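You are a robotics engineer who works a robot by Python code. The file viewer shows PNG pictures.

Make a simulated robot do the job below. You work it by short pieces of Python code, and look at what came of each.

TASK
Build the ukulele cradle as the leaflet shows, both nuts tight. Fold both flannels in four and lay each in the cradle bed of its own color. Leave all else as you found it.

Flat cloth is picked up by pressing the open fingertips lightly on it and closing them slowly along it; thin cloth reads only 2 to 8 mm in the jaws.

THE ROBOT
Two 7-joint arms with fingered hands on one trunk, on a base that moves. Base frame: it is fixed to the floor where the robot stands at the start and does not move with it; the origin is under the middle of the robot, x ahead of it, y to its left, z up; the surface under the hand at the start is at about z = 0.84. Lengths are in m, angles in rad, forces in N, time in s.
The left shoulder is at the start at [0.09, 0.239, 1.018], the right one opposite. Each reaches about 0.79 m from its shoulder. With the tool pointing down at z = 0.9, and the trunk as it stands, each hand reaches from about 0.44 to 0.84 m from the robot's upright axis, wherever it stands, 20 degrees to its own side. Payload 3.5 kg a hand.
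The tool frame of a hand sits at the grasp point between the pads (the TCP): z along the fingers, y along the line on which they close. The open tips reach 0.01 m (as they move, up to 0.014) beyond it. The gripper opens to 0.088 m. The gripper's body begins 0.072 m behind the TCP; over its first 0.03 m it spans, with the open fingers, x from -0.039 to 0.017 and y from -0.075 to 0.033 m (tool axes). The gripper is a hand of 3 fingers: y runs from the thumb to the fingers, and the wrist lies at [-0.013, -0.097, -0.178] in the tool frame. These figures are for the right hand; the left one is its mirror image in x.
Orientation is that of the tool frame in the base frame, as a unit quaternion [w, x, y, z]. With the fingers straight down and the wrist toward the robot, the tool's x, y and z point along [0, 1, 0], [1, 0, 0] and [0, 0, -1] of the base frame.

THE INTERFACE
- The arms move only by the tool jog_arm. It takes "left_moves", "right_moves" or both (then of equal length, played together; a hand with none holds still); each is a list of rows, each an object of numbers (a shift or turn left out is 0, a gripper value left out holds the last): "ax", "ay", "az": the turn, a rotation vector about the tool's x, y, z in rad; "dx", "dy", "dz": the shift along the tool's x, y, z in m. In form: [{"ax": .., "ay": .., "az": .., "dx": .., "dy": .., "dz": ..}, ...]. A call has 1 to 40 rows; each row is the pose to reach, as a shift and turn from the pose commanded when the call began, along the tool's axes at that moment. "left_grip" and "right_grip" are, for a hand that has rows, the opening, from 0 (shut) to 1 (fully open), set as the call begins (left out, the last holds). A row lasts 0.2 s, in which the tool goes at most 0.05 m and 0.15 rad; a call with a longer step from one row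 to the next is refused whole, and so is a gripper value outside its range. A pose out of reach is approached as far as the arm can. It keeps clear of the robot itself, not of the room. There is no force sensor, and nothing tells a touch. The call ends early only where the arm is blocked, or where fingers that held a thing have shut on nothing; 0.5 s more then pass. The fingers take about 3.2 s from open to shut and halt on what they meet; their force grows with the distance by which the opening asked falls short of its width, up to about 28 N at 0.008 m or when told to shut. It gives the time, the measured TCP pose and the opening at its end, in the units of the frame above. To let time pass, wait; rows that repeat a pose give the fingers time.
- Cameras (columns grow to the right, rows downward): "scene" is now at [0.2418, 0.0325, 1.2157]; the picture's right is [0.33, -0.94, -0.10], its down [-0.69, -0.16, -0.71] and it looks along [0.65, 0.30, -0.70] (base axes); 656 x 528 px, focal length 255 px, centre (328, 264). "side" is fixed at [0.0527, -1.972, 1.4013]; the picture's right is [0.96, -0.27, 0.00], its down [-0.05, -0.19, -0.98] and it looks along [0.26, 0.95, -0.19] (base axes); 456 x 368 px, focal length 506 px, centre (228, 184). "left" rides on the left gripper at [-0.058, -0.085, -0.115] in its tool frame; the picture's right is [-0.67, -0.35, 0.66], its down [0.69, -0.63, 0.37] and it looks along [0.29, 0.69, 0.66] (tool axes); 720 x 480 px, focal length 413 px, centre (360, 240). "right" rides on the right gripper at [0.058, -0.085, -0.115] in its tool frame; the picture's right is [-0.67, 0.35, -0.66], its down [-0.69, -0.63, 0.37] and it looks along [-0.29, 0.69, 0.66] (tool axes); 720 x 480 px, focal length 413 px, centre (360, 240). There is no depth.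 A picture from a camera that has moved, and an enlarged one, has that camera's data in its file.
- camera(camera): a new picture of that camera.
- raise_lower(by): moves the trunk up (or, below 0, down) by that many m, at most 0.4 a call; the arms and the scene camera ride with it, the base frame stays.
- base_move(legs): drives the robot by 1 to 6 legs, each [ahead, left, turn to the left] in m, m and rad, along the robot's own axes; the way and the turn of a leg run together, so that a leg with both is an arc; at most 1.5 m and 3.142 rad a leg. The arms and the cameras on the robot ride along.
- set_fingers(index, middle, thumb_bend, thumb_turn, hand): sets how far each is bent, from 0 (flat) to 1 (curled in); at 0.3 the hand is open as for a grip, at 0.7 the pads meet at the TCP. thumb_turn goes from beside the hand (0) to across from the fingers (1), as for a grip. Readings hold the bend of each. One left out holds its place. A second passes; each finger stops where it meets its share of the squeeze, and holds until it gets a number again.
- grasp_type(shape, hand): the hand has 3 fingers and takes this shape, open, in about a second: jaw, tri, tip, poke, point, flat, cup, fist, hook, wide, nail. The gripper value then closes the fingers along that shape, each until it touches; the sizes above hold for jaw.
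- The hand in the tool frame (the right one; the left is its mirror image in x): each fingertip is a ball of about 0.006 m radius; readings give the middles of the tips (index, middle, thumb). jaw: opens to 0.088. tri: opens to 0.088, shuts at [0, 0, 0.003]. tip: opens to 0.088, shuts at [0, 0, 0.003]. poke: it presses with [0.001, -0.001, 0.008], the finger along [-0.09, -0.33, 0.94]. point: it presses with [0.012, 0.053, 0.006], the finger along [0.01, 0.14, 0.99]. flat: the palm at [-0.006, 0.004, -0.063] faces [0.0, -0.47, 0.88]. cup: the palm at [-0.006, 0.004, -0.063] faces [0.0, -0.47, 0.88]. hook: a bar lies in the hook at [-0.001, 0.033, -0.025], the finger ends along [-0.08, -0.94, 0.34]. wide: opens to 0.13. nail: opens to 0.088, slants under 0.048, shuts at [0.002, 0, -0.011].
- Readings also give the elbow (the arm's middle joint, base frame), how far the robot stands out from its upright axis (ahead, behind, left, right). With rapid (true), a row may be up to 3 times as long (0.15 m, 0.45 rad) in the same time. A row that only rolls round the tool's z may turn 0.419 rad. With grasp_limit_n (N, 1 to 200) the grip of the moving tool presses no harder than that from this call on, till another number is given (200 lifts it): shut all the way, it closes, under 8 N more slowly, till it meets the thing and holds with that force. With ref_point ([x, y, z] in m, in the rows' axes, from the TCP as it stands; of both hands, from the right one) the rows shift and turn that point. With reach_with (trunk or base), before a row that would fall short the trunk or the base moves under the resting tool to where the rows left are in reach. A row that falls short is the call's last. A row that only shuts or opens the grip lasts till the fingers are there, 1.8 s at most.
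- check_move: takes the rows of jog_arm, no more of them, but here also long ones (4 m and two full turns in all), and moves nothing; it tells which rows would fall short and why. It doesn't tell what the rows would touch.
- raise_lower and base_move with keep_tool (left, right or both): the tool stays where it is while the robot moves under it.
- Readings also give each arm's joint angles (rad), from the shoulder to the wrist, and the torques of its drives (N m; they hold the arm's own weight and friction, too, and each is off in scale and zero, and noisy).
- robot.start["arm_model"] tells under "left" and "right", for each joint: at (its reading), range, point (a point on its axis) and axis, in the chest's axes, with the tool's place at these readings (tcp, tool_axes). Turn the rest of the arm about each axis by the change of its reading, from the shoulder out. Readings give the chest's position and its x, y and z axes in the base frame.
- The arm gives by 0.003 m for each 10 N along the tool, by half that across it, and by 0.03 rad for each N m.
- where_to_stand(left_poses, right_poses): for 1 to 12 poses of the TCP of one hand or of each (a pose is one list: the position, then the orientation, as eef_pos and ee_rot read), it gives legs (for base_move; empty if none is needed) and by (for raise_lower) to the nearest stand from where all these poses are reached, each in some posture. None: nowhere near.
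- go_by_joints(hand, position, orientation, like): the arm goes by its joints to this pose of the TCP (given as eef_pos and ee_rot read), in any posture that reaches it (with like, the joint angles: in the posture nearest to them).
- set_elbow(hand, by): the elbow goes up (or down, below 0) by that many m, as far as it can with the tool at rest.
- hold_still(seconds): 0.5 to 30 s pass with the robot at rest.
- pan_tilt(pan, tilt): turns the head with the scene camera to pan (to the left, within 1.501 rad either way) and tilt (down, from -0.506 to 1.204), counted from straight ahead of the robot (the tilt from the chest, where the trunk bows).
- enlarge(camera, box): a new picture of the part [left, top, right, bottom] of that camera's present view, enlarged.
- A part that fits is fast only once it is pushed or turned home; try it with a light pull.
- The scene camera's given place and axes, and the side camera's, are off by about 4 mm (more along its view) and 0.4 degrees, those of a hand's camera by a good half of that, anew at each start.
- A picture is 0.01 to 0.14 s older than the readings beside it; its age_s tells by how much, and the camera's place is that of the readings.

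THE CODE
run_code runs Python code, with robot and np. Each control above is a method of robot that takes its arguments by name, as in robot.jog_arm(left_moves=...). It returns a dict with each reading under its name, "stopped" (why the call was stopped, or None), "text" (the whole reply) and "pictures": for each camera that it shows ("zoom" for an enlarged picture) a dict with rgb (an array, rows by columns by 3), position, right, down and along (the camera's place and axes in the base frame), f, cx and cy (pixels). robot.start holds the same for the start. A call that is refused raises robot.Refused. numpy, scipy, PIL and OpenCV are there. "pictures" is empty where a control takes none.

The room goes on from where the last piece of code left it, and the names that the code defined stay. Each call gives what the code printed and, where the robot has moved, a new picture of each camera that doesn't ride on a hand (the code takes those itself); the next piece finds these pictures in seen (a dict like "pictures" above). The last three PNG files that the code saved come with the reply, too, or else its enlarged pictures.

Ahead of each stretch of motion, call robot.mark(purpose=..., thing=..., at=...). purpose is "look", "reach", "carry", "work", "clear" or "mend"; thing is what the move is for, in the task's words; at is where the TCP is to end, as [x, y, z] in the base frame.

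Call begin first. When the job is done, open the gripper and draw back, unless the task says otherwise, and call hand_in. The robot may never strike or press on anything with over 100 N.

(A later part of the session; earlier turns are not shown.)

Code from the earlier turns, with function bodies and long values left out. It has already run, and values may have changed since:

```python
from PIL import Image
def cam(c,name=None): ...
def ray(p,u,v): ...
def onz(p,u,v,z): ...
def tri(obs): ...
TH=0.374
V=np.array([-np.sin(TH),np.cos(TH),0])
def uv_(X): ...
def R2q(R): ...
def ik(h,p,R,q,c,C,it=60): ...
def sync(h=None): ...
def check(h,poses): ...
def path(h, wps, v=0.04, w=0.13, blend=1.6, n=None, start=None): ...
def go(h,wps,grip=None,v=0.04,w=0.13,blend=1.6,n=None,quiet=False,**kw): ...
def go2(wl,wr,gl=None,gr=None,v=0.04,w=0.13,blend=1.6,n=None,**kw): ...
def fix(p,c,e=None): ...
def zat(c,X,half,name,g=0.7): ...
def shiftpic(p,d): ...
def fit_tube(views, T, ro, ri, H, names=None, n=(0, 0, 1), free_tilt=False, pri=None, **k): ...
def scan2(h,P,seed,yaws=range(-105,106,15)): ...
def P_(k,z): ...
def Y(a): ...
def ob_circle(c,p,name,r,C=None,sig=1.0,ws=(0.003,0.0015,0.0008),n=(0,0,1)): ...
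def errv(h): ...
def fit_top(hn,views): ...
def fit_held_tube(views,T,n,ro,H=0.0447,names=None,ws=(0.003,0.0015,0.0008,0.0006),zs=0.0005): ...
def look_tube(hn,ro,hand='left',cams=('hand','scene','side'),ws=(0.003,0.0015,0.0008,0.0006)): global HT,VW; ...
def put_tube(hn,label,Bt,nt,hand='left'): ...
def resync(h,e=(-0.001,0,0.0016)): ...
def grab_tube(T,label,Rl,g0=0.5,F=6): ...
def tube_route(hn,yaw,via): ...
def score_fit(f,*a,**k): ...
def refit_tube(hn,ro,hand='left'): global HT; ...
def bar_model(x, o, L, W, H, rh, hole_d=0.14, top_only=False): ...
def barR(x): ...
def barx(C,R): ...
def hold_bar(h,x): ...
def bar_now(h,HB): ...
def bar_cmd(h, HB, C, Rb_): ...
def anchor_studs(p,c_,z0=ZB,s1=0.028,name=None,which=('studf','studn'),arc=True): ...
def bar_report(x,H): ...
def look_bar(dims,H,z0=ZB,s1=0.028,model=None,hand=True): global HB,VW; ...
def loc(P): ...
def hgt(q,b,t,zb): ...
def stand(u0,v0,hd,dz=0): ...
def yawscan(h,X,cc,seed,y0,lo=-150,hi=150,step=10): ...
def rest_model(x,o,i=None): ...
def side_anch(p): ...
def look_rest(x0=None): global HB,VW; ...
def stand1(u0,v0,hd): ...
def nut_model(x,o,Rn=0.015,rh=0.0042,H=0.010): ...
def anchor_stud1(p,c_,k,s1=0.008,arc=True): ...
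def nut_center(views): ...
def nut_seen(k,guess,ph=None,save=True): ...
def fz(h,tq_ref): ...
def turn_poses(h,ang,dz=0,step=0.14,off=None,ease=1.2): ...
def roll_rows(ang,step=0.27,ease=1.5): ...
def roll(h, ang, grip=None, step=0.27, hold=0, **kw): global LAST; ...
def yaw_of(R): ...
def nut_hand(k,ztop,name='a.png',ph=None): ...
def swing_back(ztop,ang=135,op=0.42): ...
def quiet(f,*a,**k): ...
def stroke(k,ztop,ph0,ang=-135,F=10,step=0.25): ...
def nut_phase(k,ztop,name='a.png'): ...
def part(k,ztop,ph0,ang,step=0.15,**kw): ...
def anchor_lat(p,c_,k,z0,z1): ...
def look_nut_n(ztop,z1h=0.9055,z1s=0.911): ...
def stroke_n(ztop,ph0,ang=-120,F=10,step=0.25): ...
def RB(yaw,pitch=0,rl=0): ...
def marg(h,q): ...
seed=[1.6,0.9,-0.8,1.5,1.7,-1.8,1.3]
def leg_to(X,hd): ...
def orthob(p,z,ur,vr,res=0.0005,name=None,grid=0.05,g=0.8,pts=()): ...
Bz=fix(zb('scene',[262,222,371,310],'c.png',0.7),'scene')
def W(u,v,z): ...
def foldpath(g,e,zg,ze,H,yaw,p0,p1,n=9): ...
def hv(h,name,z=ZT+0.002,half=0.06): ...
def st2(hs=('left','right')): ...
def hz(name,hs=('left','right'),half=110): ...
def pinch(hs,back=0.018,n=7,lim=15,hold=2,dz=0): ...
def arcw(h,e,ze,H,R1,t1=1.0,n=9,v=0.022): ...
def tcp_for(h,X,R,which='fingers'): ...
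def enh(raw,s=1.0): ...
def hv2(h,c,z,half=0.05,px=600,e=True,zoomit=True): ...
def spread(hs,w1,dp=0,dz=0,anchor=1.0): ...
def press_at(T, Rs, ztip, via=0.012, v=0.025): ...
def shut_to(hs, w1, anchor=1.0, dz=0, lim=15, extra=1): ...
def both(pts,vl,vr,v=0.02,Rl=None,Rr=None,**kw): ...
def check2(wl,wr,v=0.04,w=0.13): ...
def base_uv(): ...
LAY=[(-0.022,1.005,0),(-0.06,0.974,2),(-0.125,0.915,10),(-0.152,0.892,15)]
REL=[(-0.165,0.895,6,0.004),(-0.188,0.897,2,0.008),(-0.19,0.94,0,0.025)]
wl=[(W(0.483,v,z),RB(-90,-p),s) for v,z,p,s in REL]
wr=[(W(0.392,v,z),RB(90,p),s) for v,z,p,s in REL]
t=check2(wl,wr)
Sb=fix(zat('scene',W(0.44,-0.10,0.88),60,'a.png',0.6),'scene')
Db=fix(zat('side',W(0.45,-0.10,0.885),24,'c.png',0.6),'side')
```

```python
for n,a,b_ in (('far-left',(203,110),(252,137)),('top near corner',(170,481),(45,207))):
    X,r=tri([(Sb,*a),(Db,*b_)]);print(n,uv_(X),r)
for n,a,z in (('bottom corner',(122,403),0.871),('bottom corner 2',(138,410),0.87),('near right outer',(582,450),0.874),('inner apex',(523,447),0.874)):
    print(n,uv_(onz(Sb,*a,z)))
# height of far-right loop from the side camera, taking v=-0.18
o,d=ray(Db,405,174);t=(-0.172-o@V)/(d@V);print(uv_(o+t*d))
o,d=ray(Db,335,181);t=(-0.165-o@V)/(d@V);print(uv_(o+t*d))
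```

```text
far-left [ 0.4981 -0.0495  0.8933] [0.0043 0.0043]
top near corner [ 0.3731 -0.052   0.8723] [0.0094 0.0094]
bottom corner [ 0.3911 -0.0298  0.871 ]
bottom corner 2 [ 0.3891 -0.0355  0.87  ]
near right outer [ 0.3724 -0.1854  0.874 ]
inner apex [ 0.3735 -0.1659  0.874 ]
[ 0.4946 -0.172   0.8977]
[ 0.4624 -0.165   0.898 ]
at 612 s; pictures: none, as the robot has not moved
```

```python
robot.mark(purpose='work',thing='red flannel',at=W(0.497,-0.113,0.883).tolist())
wl=[(W(0.497,-0.113,0.93),RB(-90,1.5),0.008)]
wr=[(W(0.39,-0.22,0.98),RB(75,0)),(W(0.41,-0.30,1.02),RB(30,0))]
print(check2(wl+[(W(0.497,-0.113,0.882),None)],wr))
go2(wl,wr,gl=0.93,gr=0.5,n=12,quiet=True)
go('left',[(W(0.497,-0.113,0.895),None,0.015),(W(0.497,-0.113,0.8815),None,0.006)],quiet=True);st2(['left'])
hz('b.png',hs=['left'],half=300)
robot.mark(purpose='clear',thing='red flannel',at=W(0.41,0.10,1.02).tolist())
go('left',[(W(0.497,-0.113,0.93),None,0.02),(W(0.47,-0.05,0.99),RB(-70,0)),(W(0.41,0.10,1.02),RB(-30,0))],quiet=True,grip=None);st2()
Sb=fix(zat('scene',W(0.44,-0.10,0.88),60,'a.png',0.6),'scene');Db=fix(zat('side',W(0.45,-0.10,0.885),24,'c.png',0.6),'side')
```

```text
every row is in reach
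left fingertips at the last pose, as now bent (base frame): [[0.506, 0.058, 0.879], [0.519, 0.063, 0.879], [0.498, 0.092, 0.878]]
right fingertips at the last pose, as now bent (base frame): [[0.498, -0.113, 1.017], [0.509, -0.121, 1.017], [0.479, -0.145, 1.018]]
left [ 0.497  -0.1132  0.882 ] err [ 0.1 -0.2  0.5] w 0.0811 tq [14.19, 3.67, 5.0, 0.11, 0.18, 0.08, -0.04] tips [[0.4922, -0.1611, 0.8806], [0.5059, -0.1595, 0.8804], [0.4974, -0.0647, 0.8791]]
left [0.4104 0.0998 1.0193] err [ 0.5 -0.1 -0.7] w 0.0811 tq [9.05, 2.55, 5.73, -2.24, -0.14, 0.23, -0.02] tips [[0.4492, 0.0715, 1.0167], [0.4548, 0.0841, 1.0166], [0.3687, 0.1247, 1.0176]]
right [ 0.4094 -0.2998  1.0205] err [-0.7 -0.   0.5] w 0.0444 tq [7.87, 2.33, 4.66, -0.78, -0.14, 0.13, -0.02] tips [[0.4318, -0.2816, 1.0174], [0.4384, -0.2938, 1.0172], [0.3845, -0.3145, 1.0185]]
at 620 s; pictures: scene, side, b.png, a.png, c.png
```

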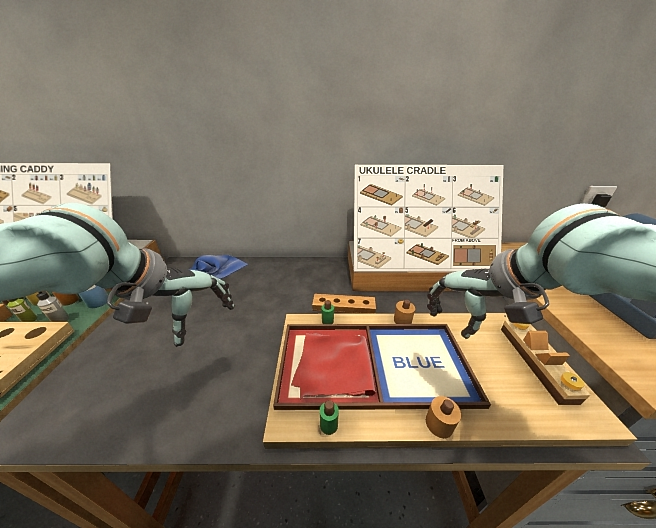

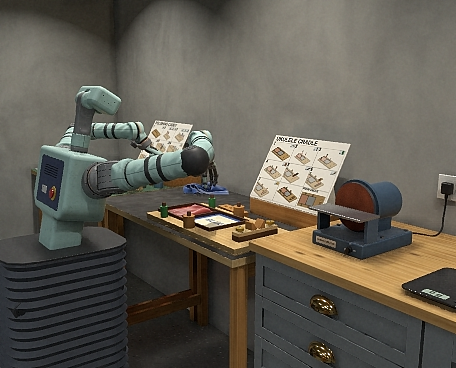

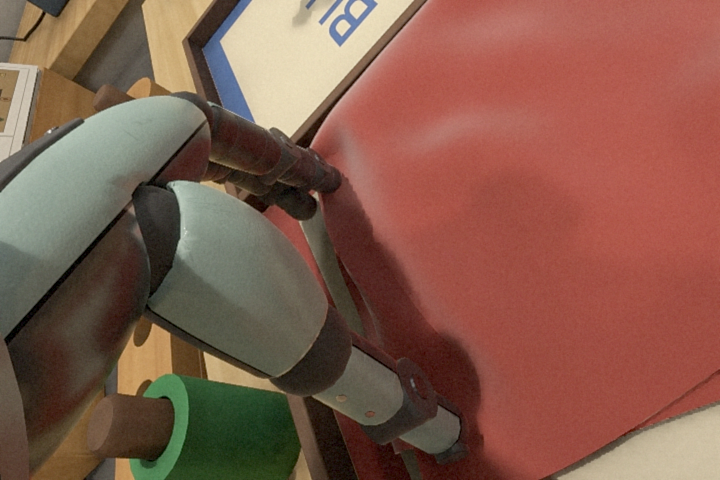

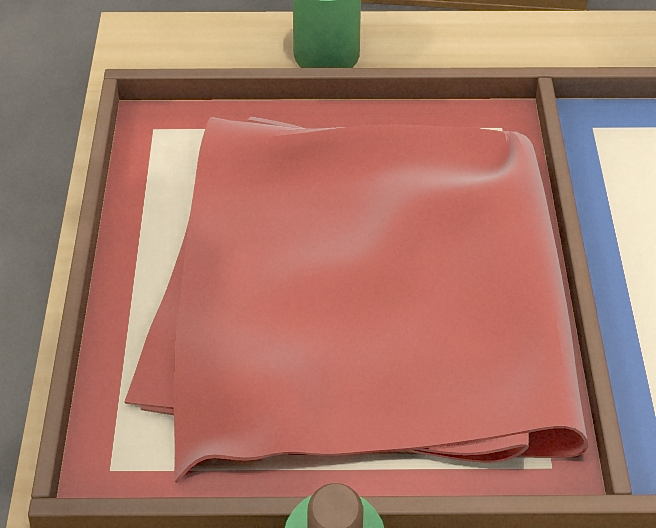

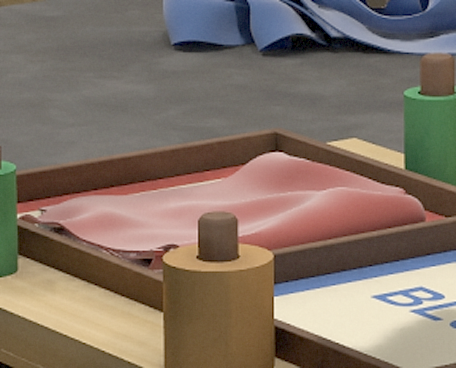

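```python
HB=W(0.79,0.28,0.86)
V1=fix(zat('left',HB,90,'a.png',0.7),'left')
V2=fix(zat('side',HB,30,'b.png',0.7),'side')
V3=fix(zat('scene',HB,54.6,'c.png',0.7),'scene')
for n,a in (('A',(497,213)),('wall',(600,173)),('C',(352,305)),('D',(312,352)),('front',(228,389)),('left',(145,350))):
    print(n,uv_(onz(Bz,*a,0.842)))
```

```text
A [0.8639 0.1802 0.842 ]
wall [0.914  0.1116 0.842 ]
C [0.764  0.2662 0.842 ]
D [0.7197 0.2864 0.842 ]
front [0.6874 0.3279 0.842 ]
left [0.7212 0.375  0.842 ]
at 620 s; pictures: a.png, b.png, c.png
```

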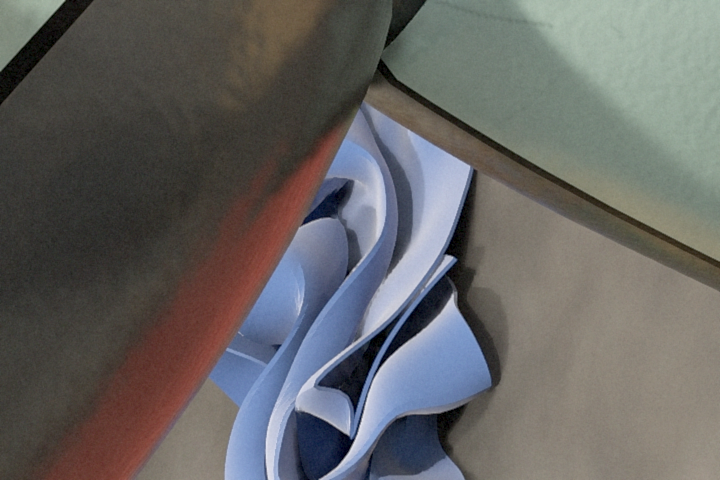

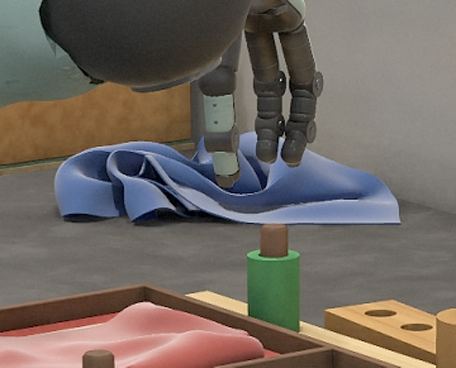

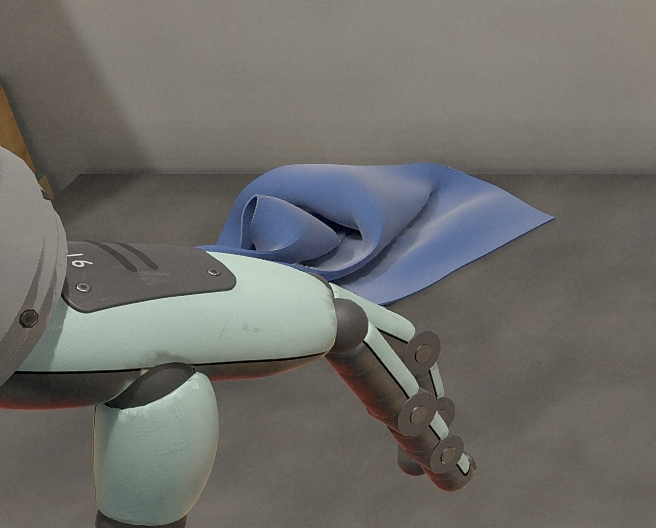

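```python
robot.mark(purpose='reach',thing='blue flannel',at=W(0.76,0.27,0.87).tolist())
LAST=robot.base_move(legs=[leg_to(W(0.005,0.255,0),TH)]);sync();print(LAST['stopped'],base_uv());st2()
V4=fix(zat('scene',HB,54.6,'a.png',0.7),'scene')
V5=fix(zat('right',HB,110,'b.png',0.7),'right')
V6=fix(zat('side',HB,26,'c.png',0.7),'side')
print(LAST['text'])
```

```text
None (array([0.0127, 0.2537]), 0.368)
left [0.51   0.4445 1.0196] err [0. 0. 0.] w 0.0811 tq [8.86, 2.55, 5.72, -1.98, -0.12, 0.22, 0.01] tips [[0.5489, 0.4163, 1.0169], [0.5544, 0.429, 1.0168], [0.4681, 0.4693, 1.018]]
right [0.5063 0.0456 1.0204] err [0. 0. 0.] w 0.0444 tq [8.02, 3.3, 4.99, -0.6, -0.14, 0.2, -0.05] tips [[0.5288, 0.0636, 1.0172], [0.5353, 0.0513, 1.0171], [0.4812, 0.0311, 1.0185]]
time_s: 622.7
left_eef_pos: [0.3123, 0.6001, 1.0196]
left_ee_rot: [0.001, 0.759, 0.651, -0.001]
left_grip_width: 0.0811
left_shape: jaw
left_bend: [0.32, 0.33, 0.33, 0.98]
left_fingertips: [[-0.0048, 0.0478, 0.0027], [0.0089, 0.0462, 0.0028], [0.0004, -0.0486, 0.0016]]
left_joint angles: [1.714, 1.51, -1.194, 2.126, 1.881, -1.229, 0.927]
left_joint torques: [8.86, 2.55, 5.72, -1.98, -0.12, 0.22, 0.01]
left_elbow: [-0.029, 0.778, 1.181]
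right_eef_pos: [0.4546, 0.2274, 1.0204]
right_ee_rot: [0.0, 0.335, 0.942, 0.0]
right_grip_width: 0.0444
right_shape: jaw
right_bend: [0.5, 0.5, 0.5, 1.0]
right_fingertips: [[0.0046, 0.0285, 0.0032], [-0.0093, 0.0281, 0.0033], [-0.0003, -0.0289, 0.0019]]
right_joint angles: [1.642, 1.517, -1.11, 2.126, 1.894, -1.258, 0.916]
right_joint torques: [8.02, 3.3, 4.99, -0.6, -0.14, 0.2, -0.05]
right_elbow: [0.319, -0.132, 1.174]
trunk travel left (down, up): [-0.173, 0.282]
robot x, y, heading: [-0.0809, 0.2408, 0.368]
stands out: [0.56, 0.24, 0.55, 0.56]
chest position: [-0.048, 0.2507, 1.0921]
chest axes: [[0.9121, 0.3511, -0.2118], [-0.3592, 0.9333, 0.0001], [0.1976, 0.076, 0.9773]]
head pan, tilt: [-0.002, 0.349]
at 623 s; pictures: scene, side, a.png, b.png, c.png
```

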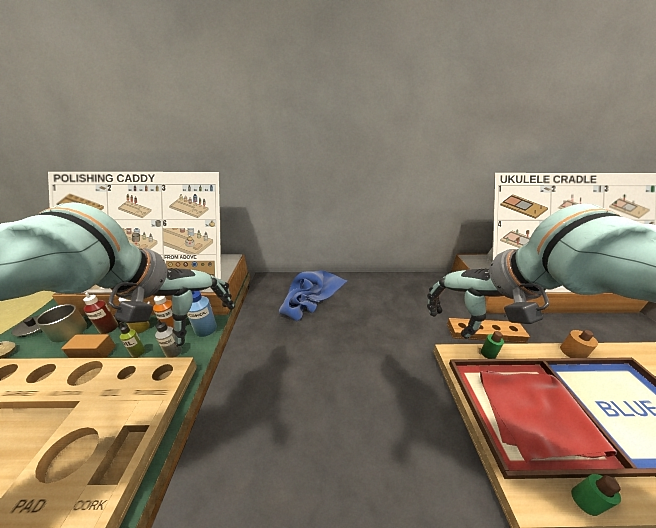

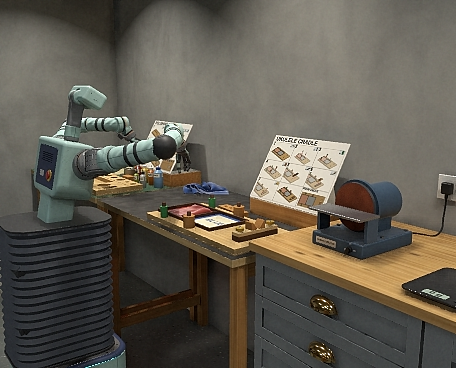

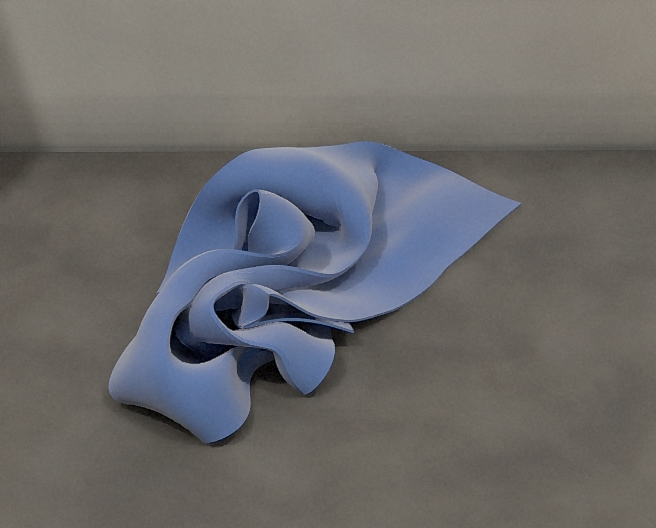

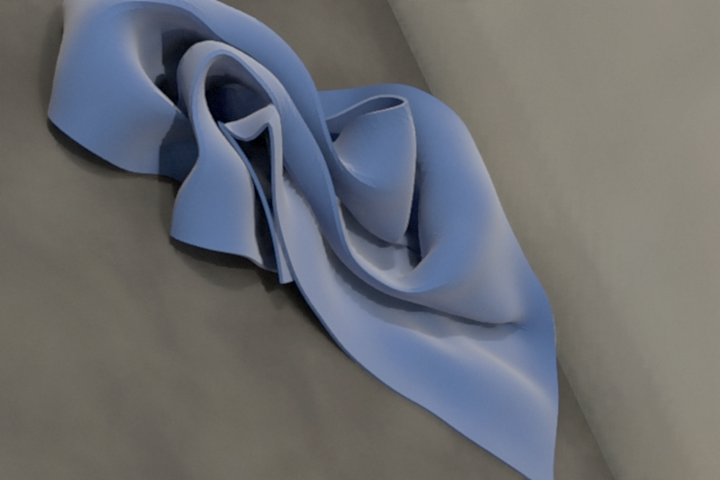

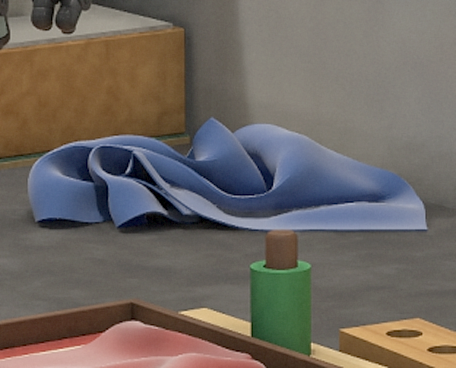

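```python
XC=W(0.745,0.285,0.862)
def big(p,box,name,k=3):
    im=(255*(p['rgb']/255.)**0.6).astype(np.uint8)[box[1]:box[3],box[0]:box[2]]
    Image.fromarray(im).resize(((box[2]-box[0])*k,(box[3]-box[1])*k),Image.LANCZOS).save(name)
big(V4,(160,240,400,420),'a.png',4)
V7=fix(zat('right',XC,60,'b.png',0.6),'right')
big(V6,(70,120,250,250),'c.png',5)
```

```text
at 623 s; pictures: a.png, b.png, c.png
```

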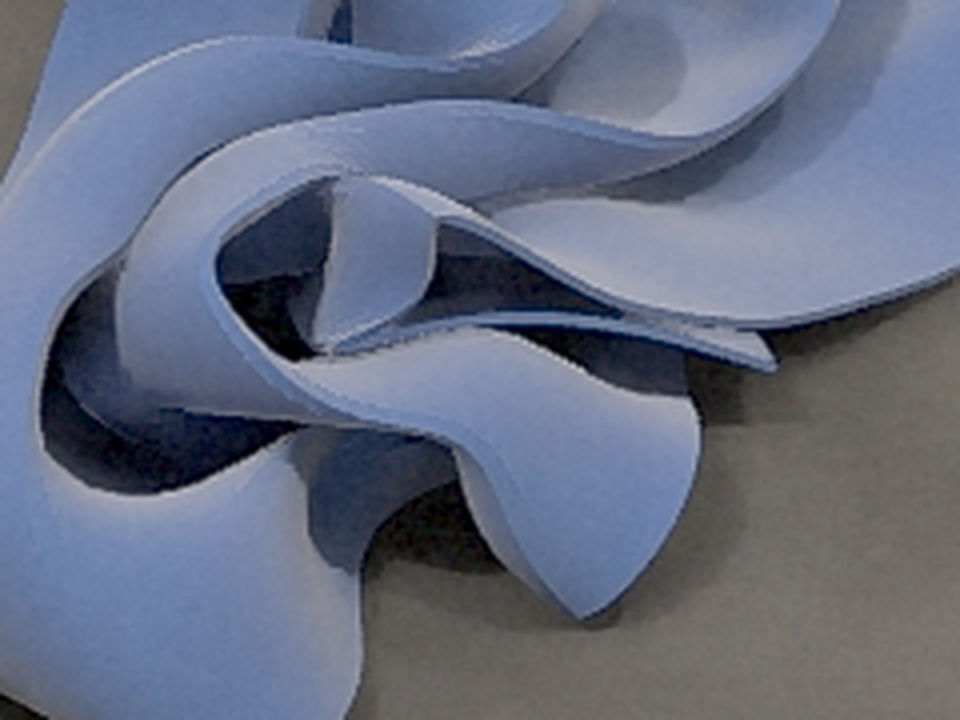

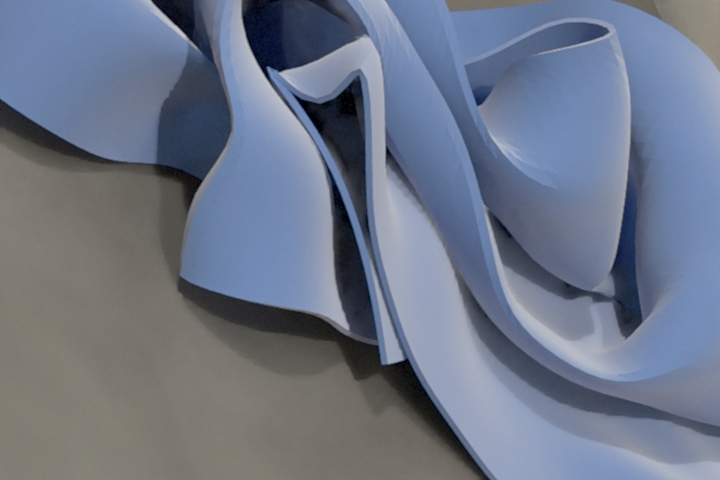

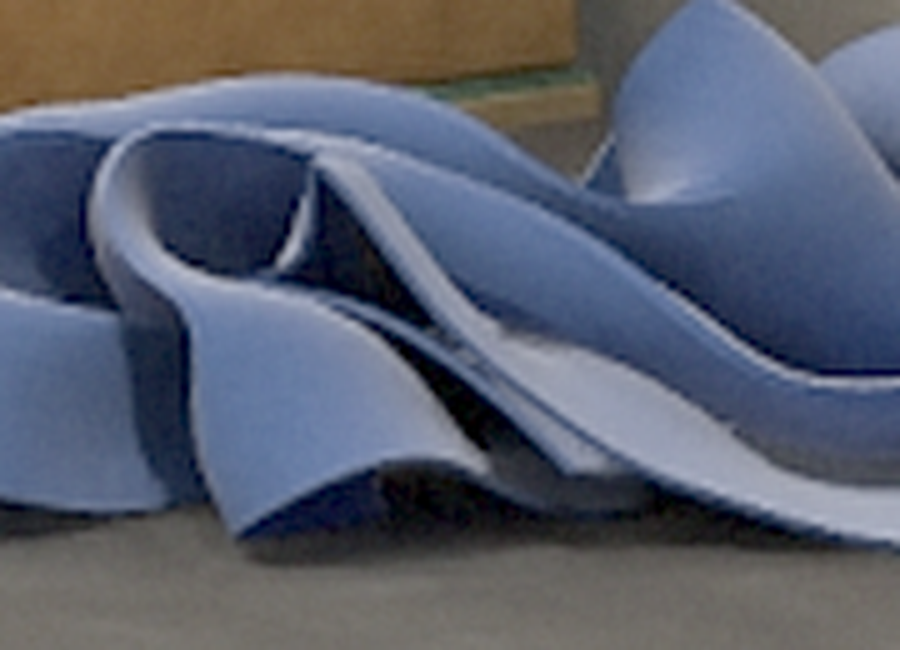

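```python
f4=lambda x,y:(160+x/4,240+y/4);f6=lambda x,y:(70+x/5,120+y/5)
P_={}
P_['A']=tri([(V4,521,203.5),(V6,427,230),(V3,555,217)])
P_['p1']=tri([(V4,*f4(440,217)),(V7,359,70),(V6,*f6(317,155))])
P_['p2']=tri([(V4,*f4(315,348)),(V7,268,68)])
P_['C']=tri([(V4,*f4(776,372)),(V7,382,364),(V6,*f6(565,472))])
P_['D']=tri([(V4,*f4(582,620)),(V7,180,278),(V6,*f6(238,540))])
for k,(X,r) in P_.items(): print(k,uv_(X),r)
pm=onz(V4,385,315,0.845);pm2=onz(V4,420,293,0.842);pm3=onz(V4,*f4(640,315),0.853);print(uv_(pm),uv_(pm2),uv_(pm3))
ch=[P_['A'][0],pm2,pm,pm3,P_['p1'][0],P_['p2'][0],P_['C'][0]]
print(np.cumsum([np.linalg.norm(a-b_) for a,b_ in zip(ch,ch[1:])]))
orthob(V4,0.842,(0.66,0.93),(0.14,0.42),res=0.0004,grid=0.02,name='a.png',g=0.7);None
```

```text
A [0.8644 0.1792 0.8414] [0.0003 0.0005 0.0007]
p1 [0.7388 0.3031 0.8832] [0.0005 0.0007 0.0008]
p2 [0.737  0.3176 0.8654] [0.0002 0.0002]
C [0.7498 0.2662 0.8504] [0.0003 0.0005 0.0003]
D [0.7173 0.2875 0.8425] [0.0005 0.0006 0.0004]
[0.7689 0.2515 0.845 ] [0.789  0.2343 0.842 ] [0.7569 0.2819 0.853 ]
[0.0934 0.1199 0.1536 0.1947 0.2178 0.2729]
at 623 s; pictures: a.png
```

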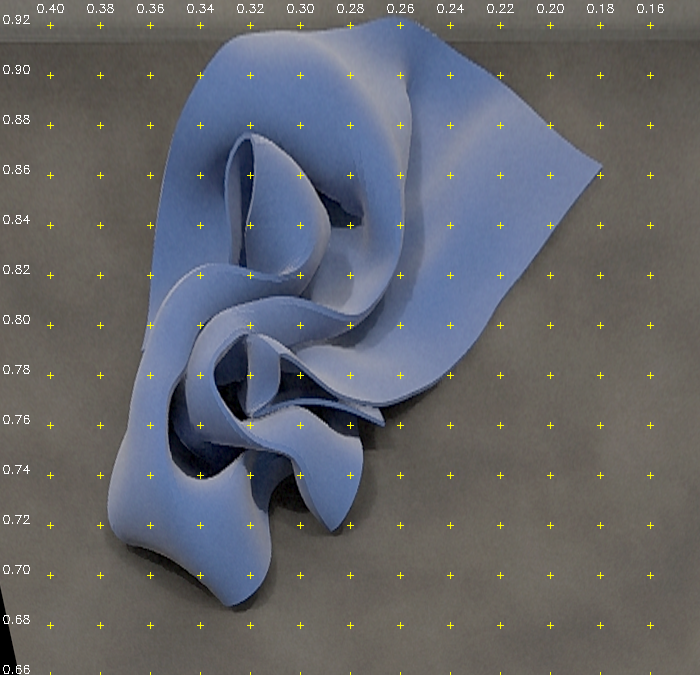

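```python
A=uv_(P_['A'][0])
def poseq(p,R): return [*map(float,p),*map(float,R2q(R))]
for yaw,c in ((0,(0.85,0.212)),(-36,(0.838,0.208)),(53,(0.872,0.212)),(90,(0.858,0.212))):
    p=W(*c,0.85);R=RB(yaw,1)
    print(yaw,check('right',[(p+[0,0,0.03],R),(p,R)]))
    print(robot.where_to_stand(right_poses=[poseq(p,R)])['text'][:400])
    for nm,f in (('raised',stand1),('start',stand)):
        s=nm
        for hd in (0,0.3,0.5,0.7):
            for v0 in (0.254,0.33):
                cc=f(0.02,v0,TH+hd);q,e=ik('right',p,R,seed,*cc,150);s+=' | hd%.1f v%.2f q4 %.2f e%.3f'%(hd,v0,q[3],e)
        print(s)
```

```text
0 right hand would fall short: row 1, 2 (row 1: the arm is stretched; short by 0.086 m and 0.105 rad; no clear posture reaches the last pose from here; it does with the base 0.1 m ahead and 0.0 to the left and the trunk moved by -0.15; with reach_with the robot looks for a place from which the rows are in reach)
right fingertips at the last pose, as now bent (base frame): [[0.738, 0.523, 0.848], [0.743, 0.51, 0.848], [0.687, 0.498, 0.848]]
legs: [[0.15, -0.075, 0.0], [0.0, 0.0, 0.524]]
by: 0.0
raised | hd0.0 v0.25 q4 0.36 e0.087 | hd0.0 v0.33 q4 0.36 e0.072 | hd0.3 v0.25 q4 0.19 e0.000 | hd0.3 v0.33 q4 0.61 e0.000 | hd0.5 v0.25 q4 0.95 e0.000 | hd0.5 v0.33 q4 1.02 e0.000 | hd0.7 v0.25 q4 1.21 e0.000 | hd0.7 v0.33 q4 1.23 e0.000
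start | hd0.0 v0.25 q4 0.36 e0.043 | hd0.0 v0.33 q4 0.36 e0.026 | hd0.3 v0.25 q4 0.86 e0.000 | hd0.3 v0.33 q4 0.98 e0.000 | hd0.5 v0.25 q4 1.20 e0.000 | hd0.5 v0.33 q4 1.25 e0.000 | hd0.7 v0.25 q4 1.38 e0.000 | hd0.7 v0.33 q4 1.39 e0.000
-36 right hand would fall short: row 1, 2 (row 1: the arm is stretched; short by 0.087 m and 0.244 rad; no clear posture reaches the last pose from here; it does with the base 0.1 m ahead and 0.0 to the left and the trunk moved by -0.15; with reach_with the robot looks for a place from which the rows are in reach)
right fingertips at the last pose, as now bent (base frame): [[0.732, 0.498, 0.848], [0.729, 0.484, 0.848], [0.676, 0.507, 0.848]]
legs: [[0.15, -0.075, 0.0], [0.0, 0.0, 0.524]]
by: 0.0
raised | hd0.0 v0.25 q4 0.39 e0.087 | hd0.0 v0.33 q4 0.40 e0.065 | hd0.3 v0.25 q4 0.06 e0.018 | hd0.3 v0.33 q4 0.43 e0.000 | hd0.5 v0.25 q4 0.82 e0.000 | hd0.5 v0.33 q4 0.98 e0.000 | hd0.7 v0.25 q4 1.14 e0.000 | hd0.7 v0.33 q4 1.23 e0.000
start | hd0.0 v0.25 q4 0.36 e0.060 | hd0.0 v0.33 q4 0.36 e0.036 | hd0.3 v0.25 q4 0.68 e0.000 | hd0.3 v0.33 q4 0.91 e0.000 | hd0.5 v0.25 q4 1.11 e0.000 | hd0.5 v0.33 q4 1.22 e0.000 | hd0.7 v0.25 q4 1.35 e0.000 | hd0.7 v0.33 q4 1.40 e0.000
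53 right hand would fall short: row 1, 2 (row 1: the arm is stretched; short by 0.138 m and 0.122 rad; no clear posture reaches the last pose from here; it does with the base 0.2 m ahead and 0.0 to the left; with reach_with the robot looks for a place from which the rows are in reach)
right fingertips at the last pose, as now bent (base frame): [[0.737, 0.545, 0.848], [0.75, 0.541, 0.848], [0.726, 0.488, 0.848]]
legs: [[0.15, -0.075, 0.0], [0.0, 0.0, 0.524]]
by: 0.0
raised | hd0.0 v0.25 q4 0.06 e0.145 | hd0.0 v0.33 q4 0.06 e0.130 | hd0.3 v0.25 q4 0.06 e0.065 | hd0.3 v0.33 q4 0.36 e0.057 | hd0.5 v0.25 q4 0.41 e0.023 | hd0.5 v0.33 q4 0.06 e0.024 | hd0.7 v0.25 q4 0.52 e0.000 | hd0.7 v0.33 q4 0.36 e0.000
start | hd0.0 v0.25 q4 0.06 e0.098 | hd0.0 v0.33 q4 0.06 e0.087 | hd0.3 v0.25 q4 0.36 e0.026 | hd0.3 v0.33 q4 0.36 e0.024 | hd0.5 v0.25 q4 0.55 e0.000 | hd0.5 v0.33 q4 0.49 e0.000 | hd0.7 v0.25 q4 0.85 e0.000 | hd0.7 v0.33 q4 0.75 e0.000
90 right hand would fall short: row 1, 2 (row 1: the arm is stretched; short by 0.16 m and 0.401 rad; no clear posture reaches the last pose from here; it does with the base 0.2 m ahead and 0.0 to the left and the trunk moved by -0.15; with reach_with the robot looks for a place from which the rows are in reach)
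right fingertips at the last pose, as now bent (base frame): [[0.706, 0.535, 0.848], [0.719, 0.541, 0.848], [0.732, 0.484, 0.848]]
legs: [[0.15, -0.075, 0.0], [0.0, 0.0, 0.524]]
by: 0.0
raised | hd0.0 v0.25 q4 0.36 e0.162 | hd0.0 v0.33 q4 0.36 e0.158 | hd0.3 v0.25 q4 0.48 e0.093 | hd0.3 v0.33 q4 0.06 e0.103 | hd0.5 v0.25 q4 0.10 e0.069 | hd0.5 v0.33 q4 0.36 e0.075 | hd0.7 v0.25 q4 0.36 e0.044 | hd0.7 v0.33 q4 0.06 e0.056
start | hd0.0 v0.25 q4 0.36 e0.134 | hd0.0 v0.33 q4 0.36 e0.133 | hd0.3 v0.25 q4 0.47 e0.063 | hd0.3 v0.33 q4 0.06 e0.080 | hd0.5 v0.25 q4 0.09 e0.045 | hd0.5 v0.33 q4 0.06 e0.053 | hd0.7 v0.25 q4 0.36 e0.021 | hd0.7 v0.33 q4 0.36 e0.036
at 623 s; pictures: scene, side
```

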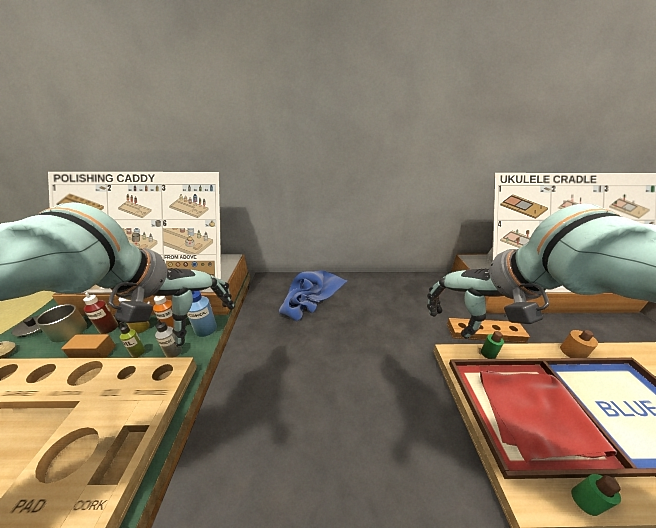

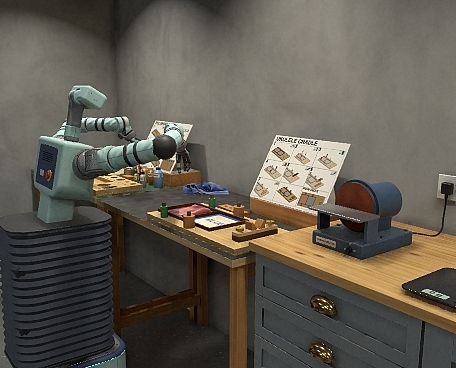

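```python
GA=(0.846,0.210)
robot.mark(purpose='reach',thing='blue flannel',at=W(*GA,0.85).tolist())
LAST=robot.base_move(legs=[leg_to(W(0.015,0.27,0),TH+0.52)]);sync();print(LAST['stopped'],base_uv());st2()
RA=RB(-36,1.0)
wr=[(W(0.79,0.21,0.95),RB(-20,1)),(W(GA[0]-0.004,GA[1],0.895),RA),(W(*GA,0.872),None,0.015)]
t=check('right',path('right',wr+[(W(*GA,0.848),None)]));print(t)
if t.startswith('every row'):
    go('right',wr,grip=0.51,v=0.035)
    Image.fromarray(hv2('right',(0.85,0.21),0.842,e=False,half=0.06)).save('a.png');cam('right','b.png');st2(['right']);print(uv_(LAST['right_elbow']))
```

```text
None (array([0.0142, 0.2704]), 0.89)
left [0.3506 0.6829 1.0199] err [0. 0. 0.] w 0.0811 tq [9.21, 2.48, 5.46, -2.41, -0.17, 0.22, -0.01] tips [[0.3984, 0.6778, 1.0172], [0.3969, 0.6915, 1.0171], [0.302, 0.6836, 1.0183]]
right [0.5457 0.335  1.0205] err [0. 0. 0.] w 0.0444 tq [7.52, 2.95, 4.9, -0.74, -0.16, 0.17, -0.01] tips [[0.5563, 0.3619, 1.0174], [0.568, 0.3544, 1.0172], [0.5313, 0.31, 1.0185]]
every row is in reach
right fingertips at the last pose, as now bent (base frame): [[0.74, 0.502, 0.846], [0.736, 0.489, 0.846], [0.683, 0.512, 0.846]]
right t=628.5 p [0.7118 0.5046 0.8724] err mm [1.  0.  0.4] rot [-0.004 -0.002  0.   ] w 0.0444 q [1.532, 0.948, -1.354, 0.782, 1.459, -1.536, 1.887]
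right [0.8469 0.2097 0.8724] err [1.  0.  0.4] w 0.0444 tq [12.99, 5.58, 3.1, 0.08, -0.43, -0.07, 0.04] tips [[0.8728, 0.1966, 0.8698], [0.8643, 0.1856, 0.8697], [0.8234, 0.2264, 0.8699]]
[0.5137 0.1045 1.088 ]
at 628 s; pictures: scene, side, a.png, b.png
```

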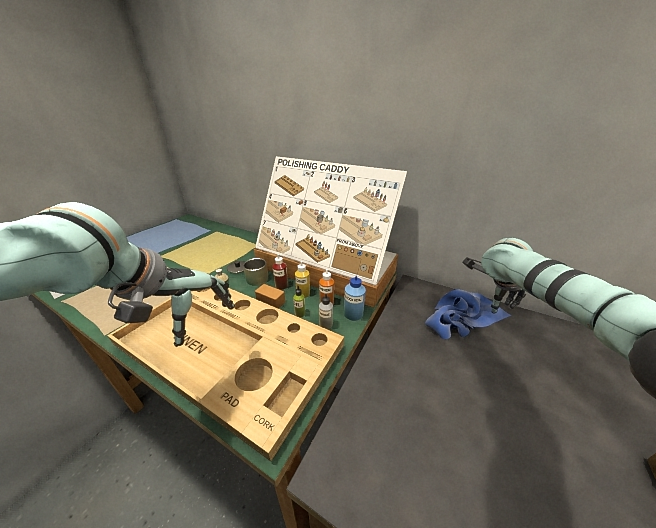

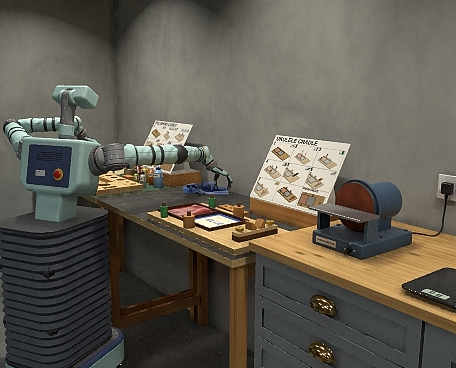

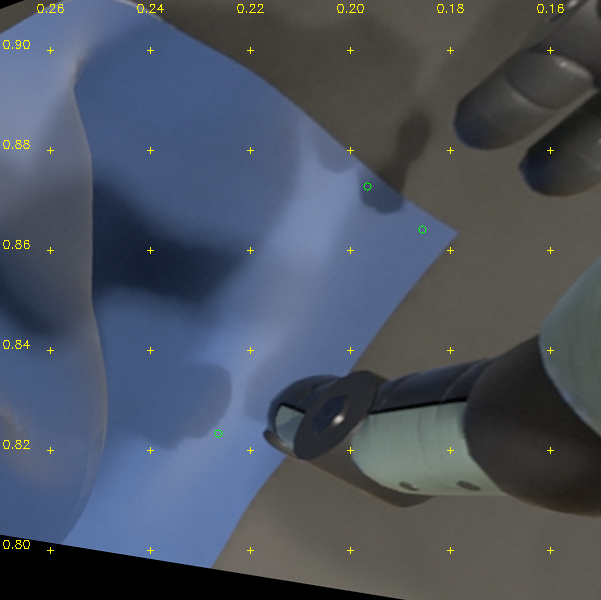

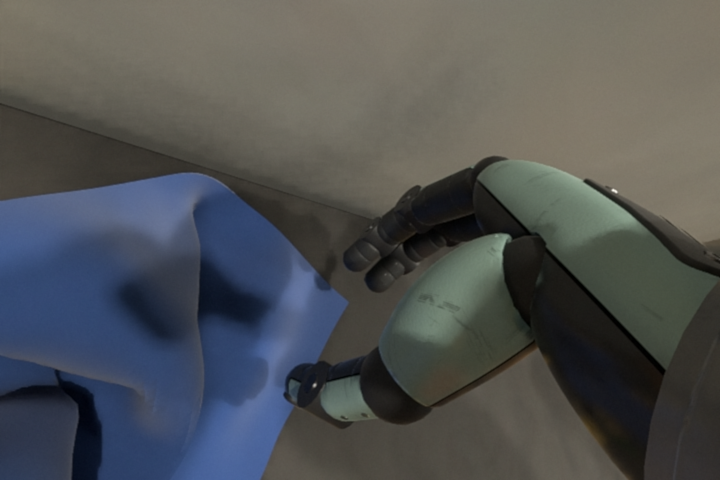

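```python
go('right',[(W(0.8435,0.211,0.858),None,0.012),(W(0.8435,0.211,0.8488),None,0.006)],quiet=True);st2(['right'])
hz('a.png',hs=['right'],half=170)
shut_to(['right'],0.02,anchor=-0.5);st2(['right'])
hz('b.png',hs=['right'],half=170)
zat('side',W(0.84,0.21,0.86),20,'c.png');None
```

```text
right [0.8439 0.211  0.8508] err [0.4 0.1 2. ] w 0.0444 tq [11.0, 4.35, 2.81, -0.29, 0.11, -0.16, -0.13] tips [[0.8697, 0.1979, 0.8481], [0.8612, 0.1869, 0.848], [0.8204, 0.2277, 0.8484]]
right [0.8392 0.2139 0.8499] err [ 0.8 -0.4  1.1] w 0.012 tq [12.28, 4.56, 3.34, -0.27, -0.19, -0.06, -0.06] tips [[0.8495, 0.2129, 0.8472], [0.8427, 0.1997, 0.8481], [0.8327, 0.2182, 0.8487]]
at 632 s; pictures: scene, side, a.png, b.png, c.png
```

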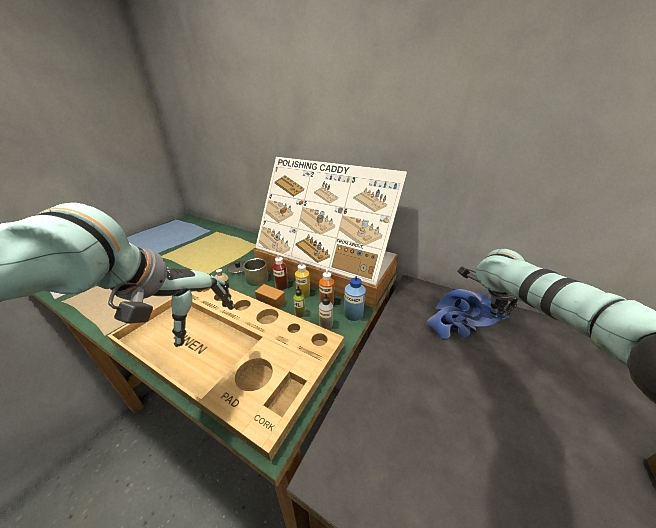

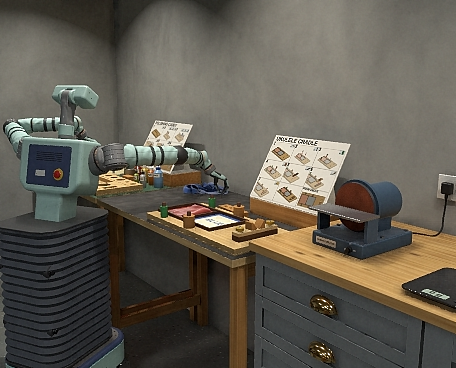

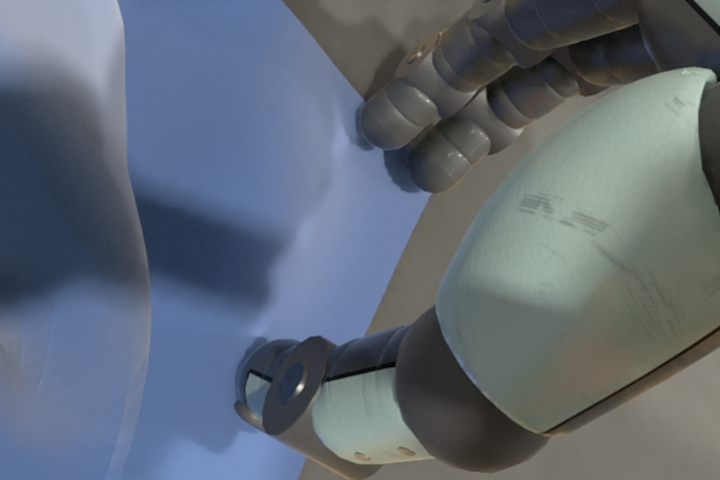

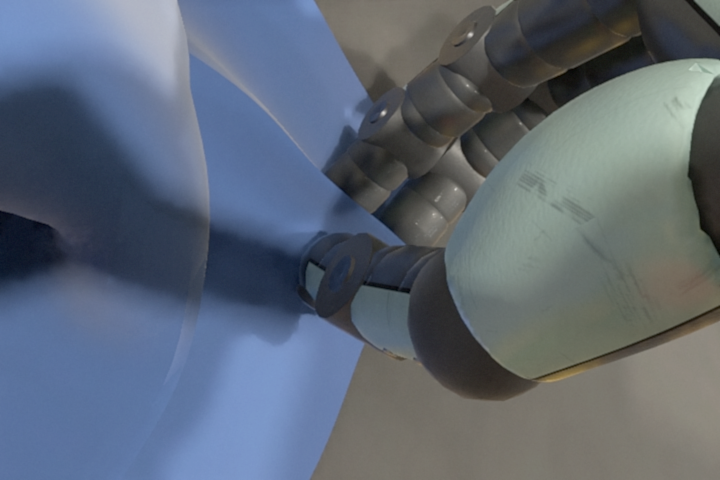

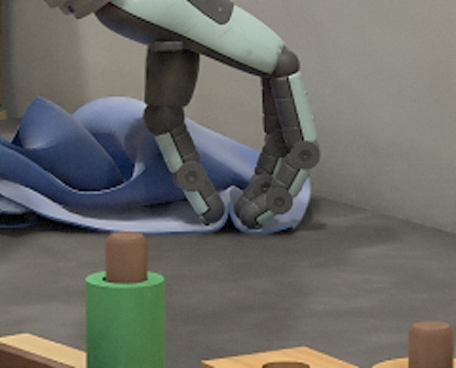

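```python
shut_to(['right'],0.0,anchor=0,dz=0.001,lim=9,extra=2);st2(['right'])
robot.mark(purpose='work',thing='blue flannel',at=W(0.58,0.16,1.15).tolist())
go('right',[(W(0.832,0.205,0.89),None,0.012)],quiet=True);st2(['right'])
hz('a.png',hs=['right'],half=200);zat('side',W(0.82,0.22,0.88),24,'c.png');None
```

```text
right [0.8393 0.2139 0.8497] err [ 0.9 -0.4 -0.1] w 0.0082 tq [12.18, 5.36, 3.41, -0.12, -0.34, -0.13, 0.0] tips [[0.8479, 0.2146, 0.8478], [0.8392, 0.2022, 0.8478], [0.8359, 0.2177, 0.8488]]
right [0.8322 0.2043 0.8902] err [ 0.4 -0.6  0.2] w 0.0079 tq [12.56, 4.62, 3.88, -0.43, -0.28, -0.16, -0.04] tips [[0.8408, 0.2051, 0.8883], [0.8321, 0.1926, 0.8883], [0.8288, 0.2081, 0.8893]]
at 635 s; pictures: scene, side, a.png, c.png
```

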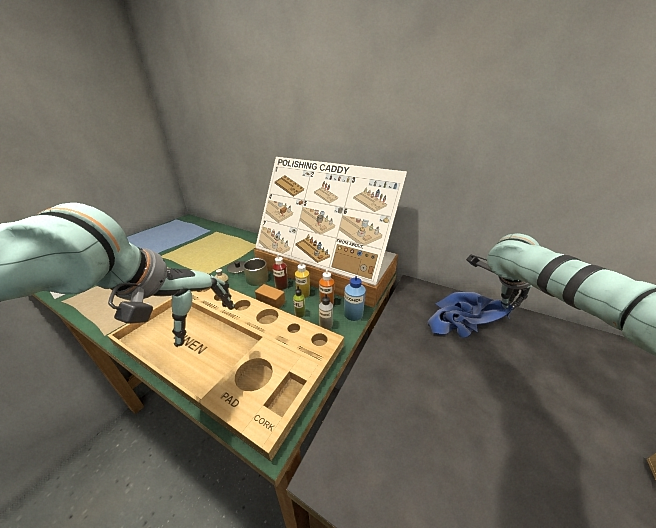

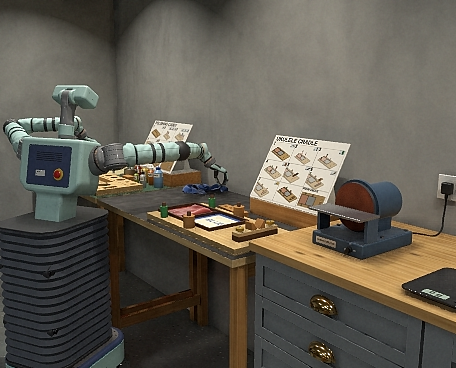

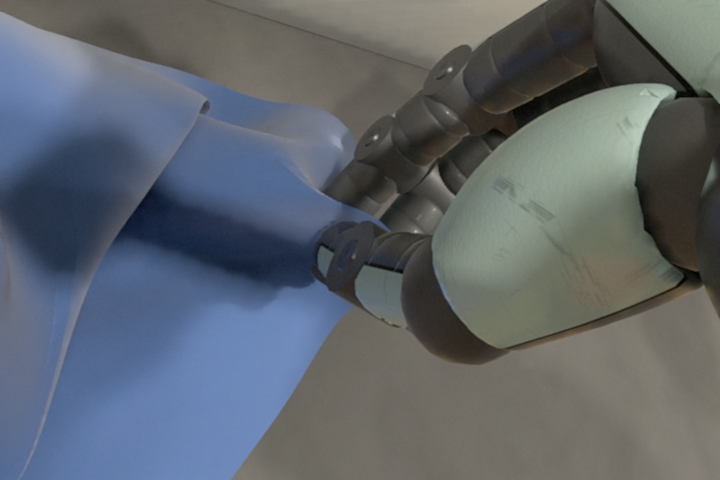

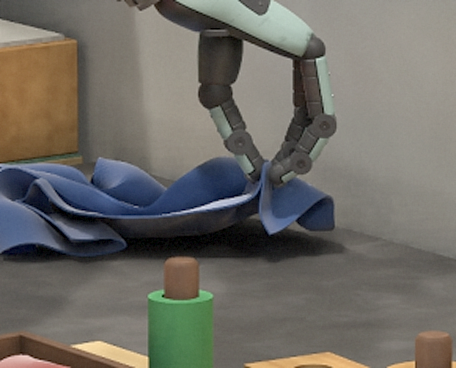

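```python
wr=[(W(0.76,0.195,0.99),RB(-30,1),0.025),(W(0.62,0.18,1.17),RB(-20,0),0.025),(W(0.56,0.17,1.19),None,0.02)]
t=check('right',path('right',wr));print(t)
if t.startswith('every row'):
    go('right',wr);st2(['right'])
    zat('scene',W(0.58,0.19,1.0),120,'a.png');zat('side',W(0.58,0.19,1.02),70,'c.png');None
```

```text
every row is in reach
right fingertips at the last pose, as now bent (base frame): [[0.465, 0.368, 1.188], [0.466, 0.354, 1.188], [0.454, 0.364, 1.189]]
right t=638.9 p [0.4591 0.3626 1.1896] err mm [-0.1 -0.2 -0.4] rot [ 0.    -0.003  0.001] w 0.0079 q [2.548, 1.665, -1.628, 1.993, 2.601, -2.56, 2.557]
right [0.5598 0.1698 1.1896] err [-0.1 -0.2 -0.4] w 0.0079 tq [6.09, -3.52, 3.94, -1.59, -0.3, -0.32, 0.02] tips [[0.5679, 0.1729, 1.1876], [0.563, 0.1586, 1.1875], [0.5555, 0.1725, 1.1888]]
at 641 s; pictures: scene, side, a.png, c.png
```

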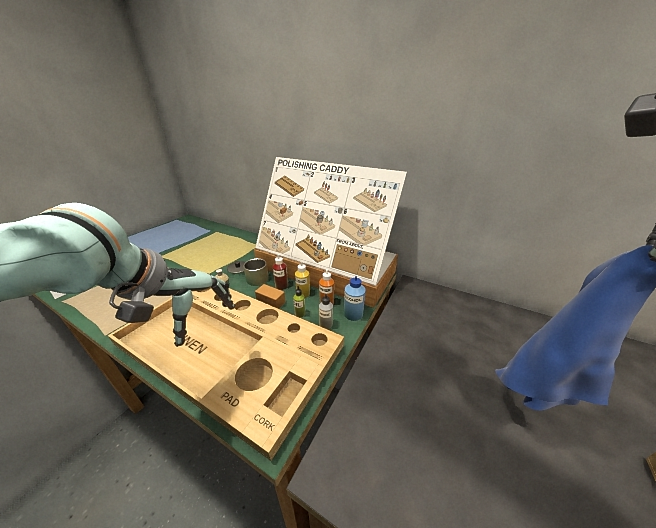

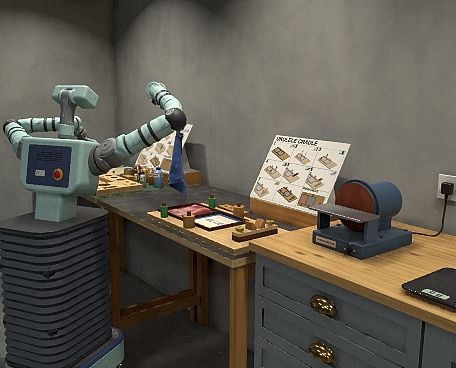

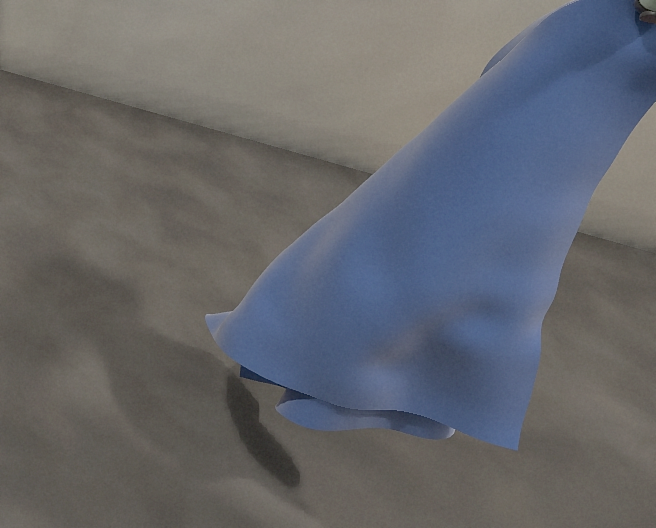

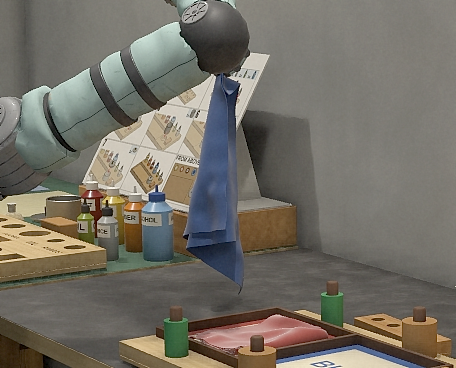

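```python
LAST=robot.base_move(legs=[leg_to(W(-0.05,0.24,0),TH)],keep_tool='right');sync();print(LAST['stopped'],base_uv());st2()
print(LAST['right_joint angles'],LAST['left_joint angles'])
V1=fix(zat('scene',W(0.56,0.17,1.0),100,'a.png',0.6),'scene');V2=fix(zat('side',W(0.56,0.17,1.0),60,'c.png',0.6),'side');V3=fix(cam('left'),'left');Image.fromarray(np.hstack([V3['rgb'],cam('right')['rgb']])).save('b.png')
```

```text
None (array([-0.053 ,  0.2382]), 0.361)
left [0.4507 0.4299 1.0192] err [0. 0. 0.] w 0.0811 tq [9.07, 3.68, 5.87, -1.71, -0.1, 0.24, -0.02] tips [[0.4895, 0.4016, 1.0165], [0.4951, 0.4142, 1.0164], [0.409, 0.4549, 1.0176]]
right [0.5603 0.1658 1.1901] err [0. 0. 0.] w 0.0079 tq [12.13, 3.84, 3.68, -0.75, -0.33, -0.19, 0.08] tips [[0.5684, 0.1688, 1.1881], [0.5633, 0.1545, 1.188], [0.556, 0.1686, 1.1893]]
[2.246, 0.695, -1.297, 1.154, 2.1, -2.136, 1.969] [1.714, 1.51, -1.194, 2.128, 1.881, -1.229, 0.929]
at 650 s; pictures: scene, side, a.png, c.png, b.png
```

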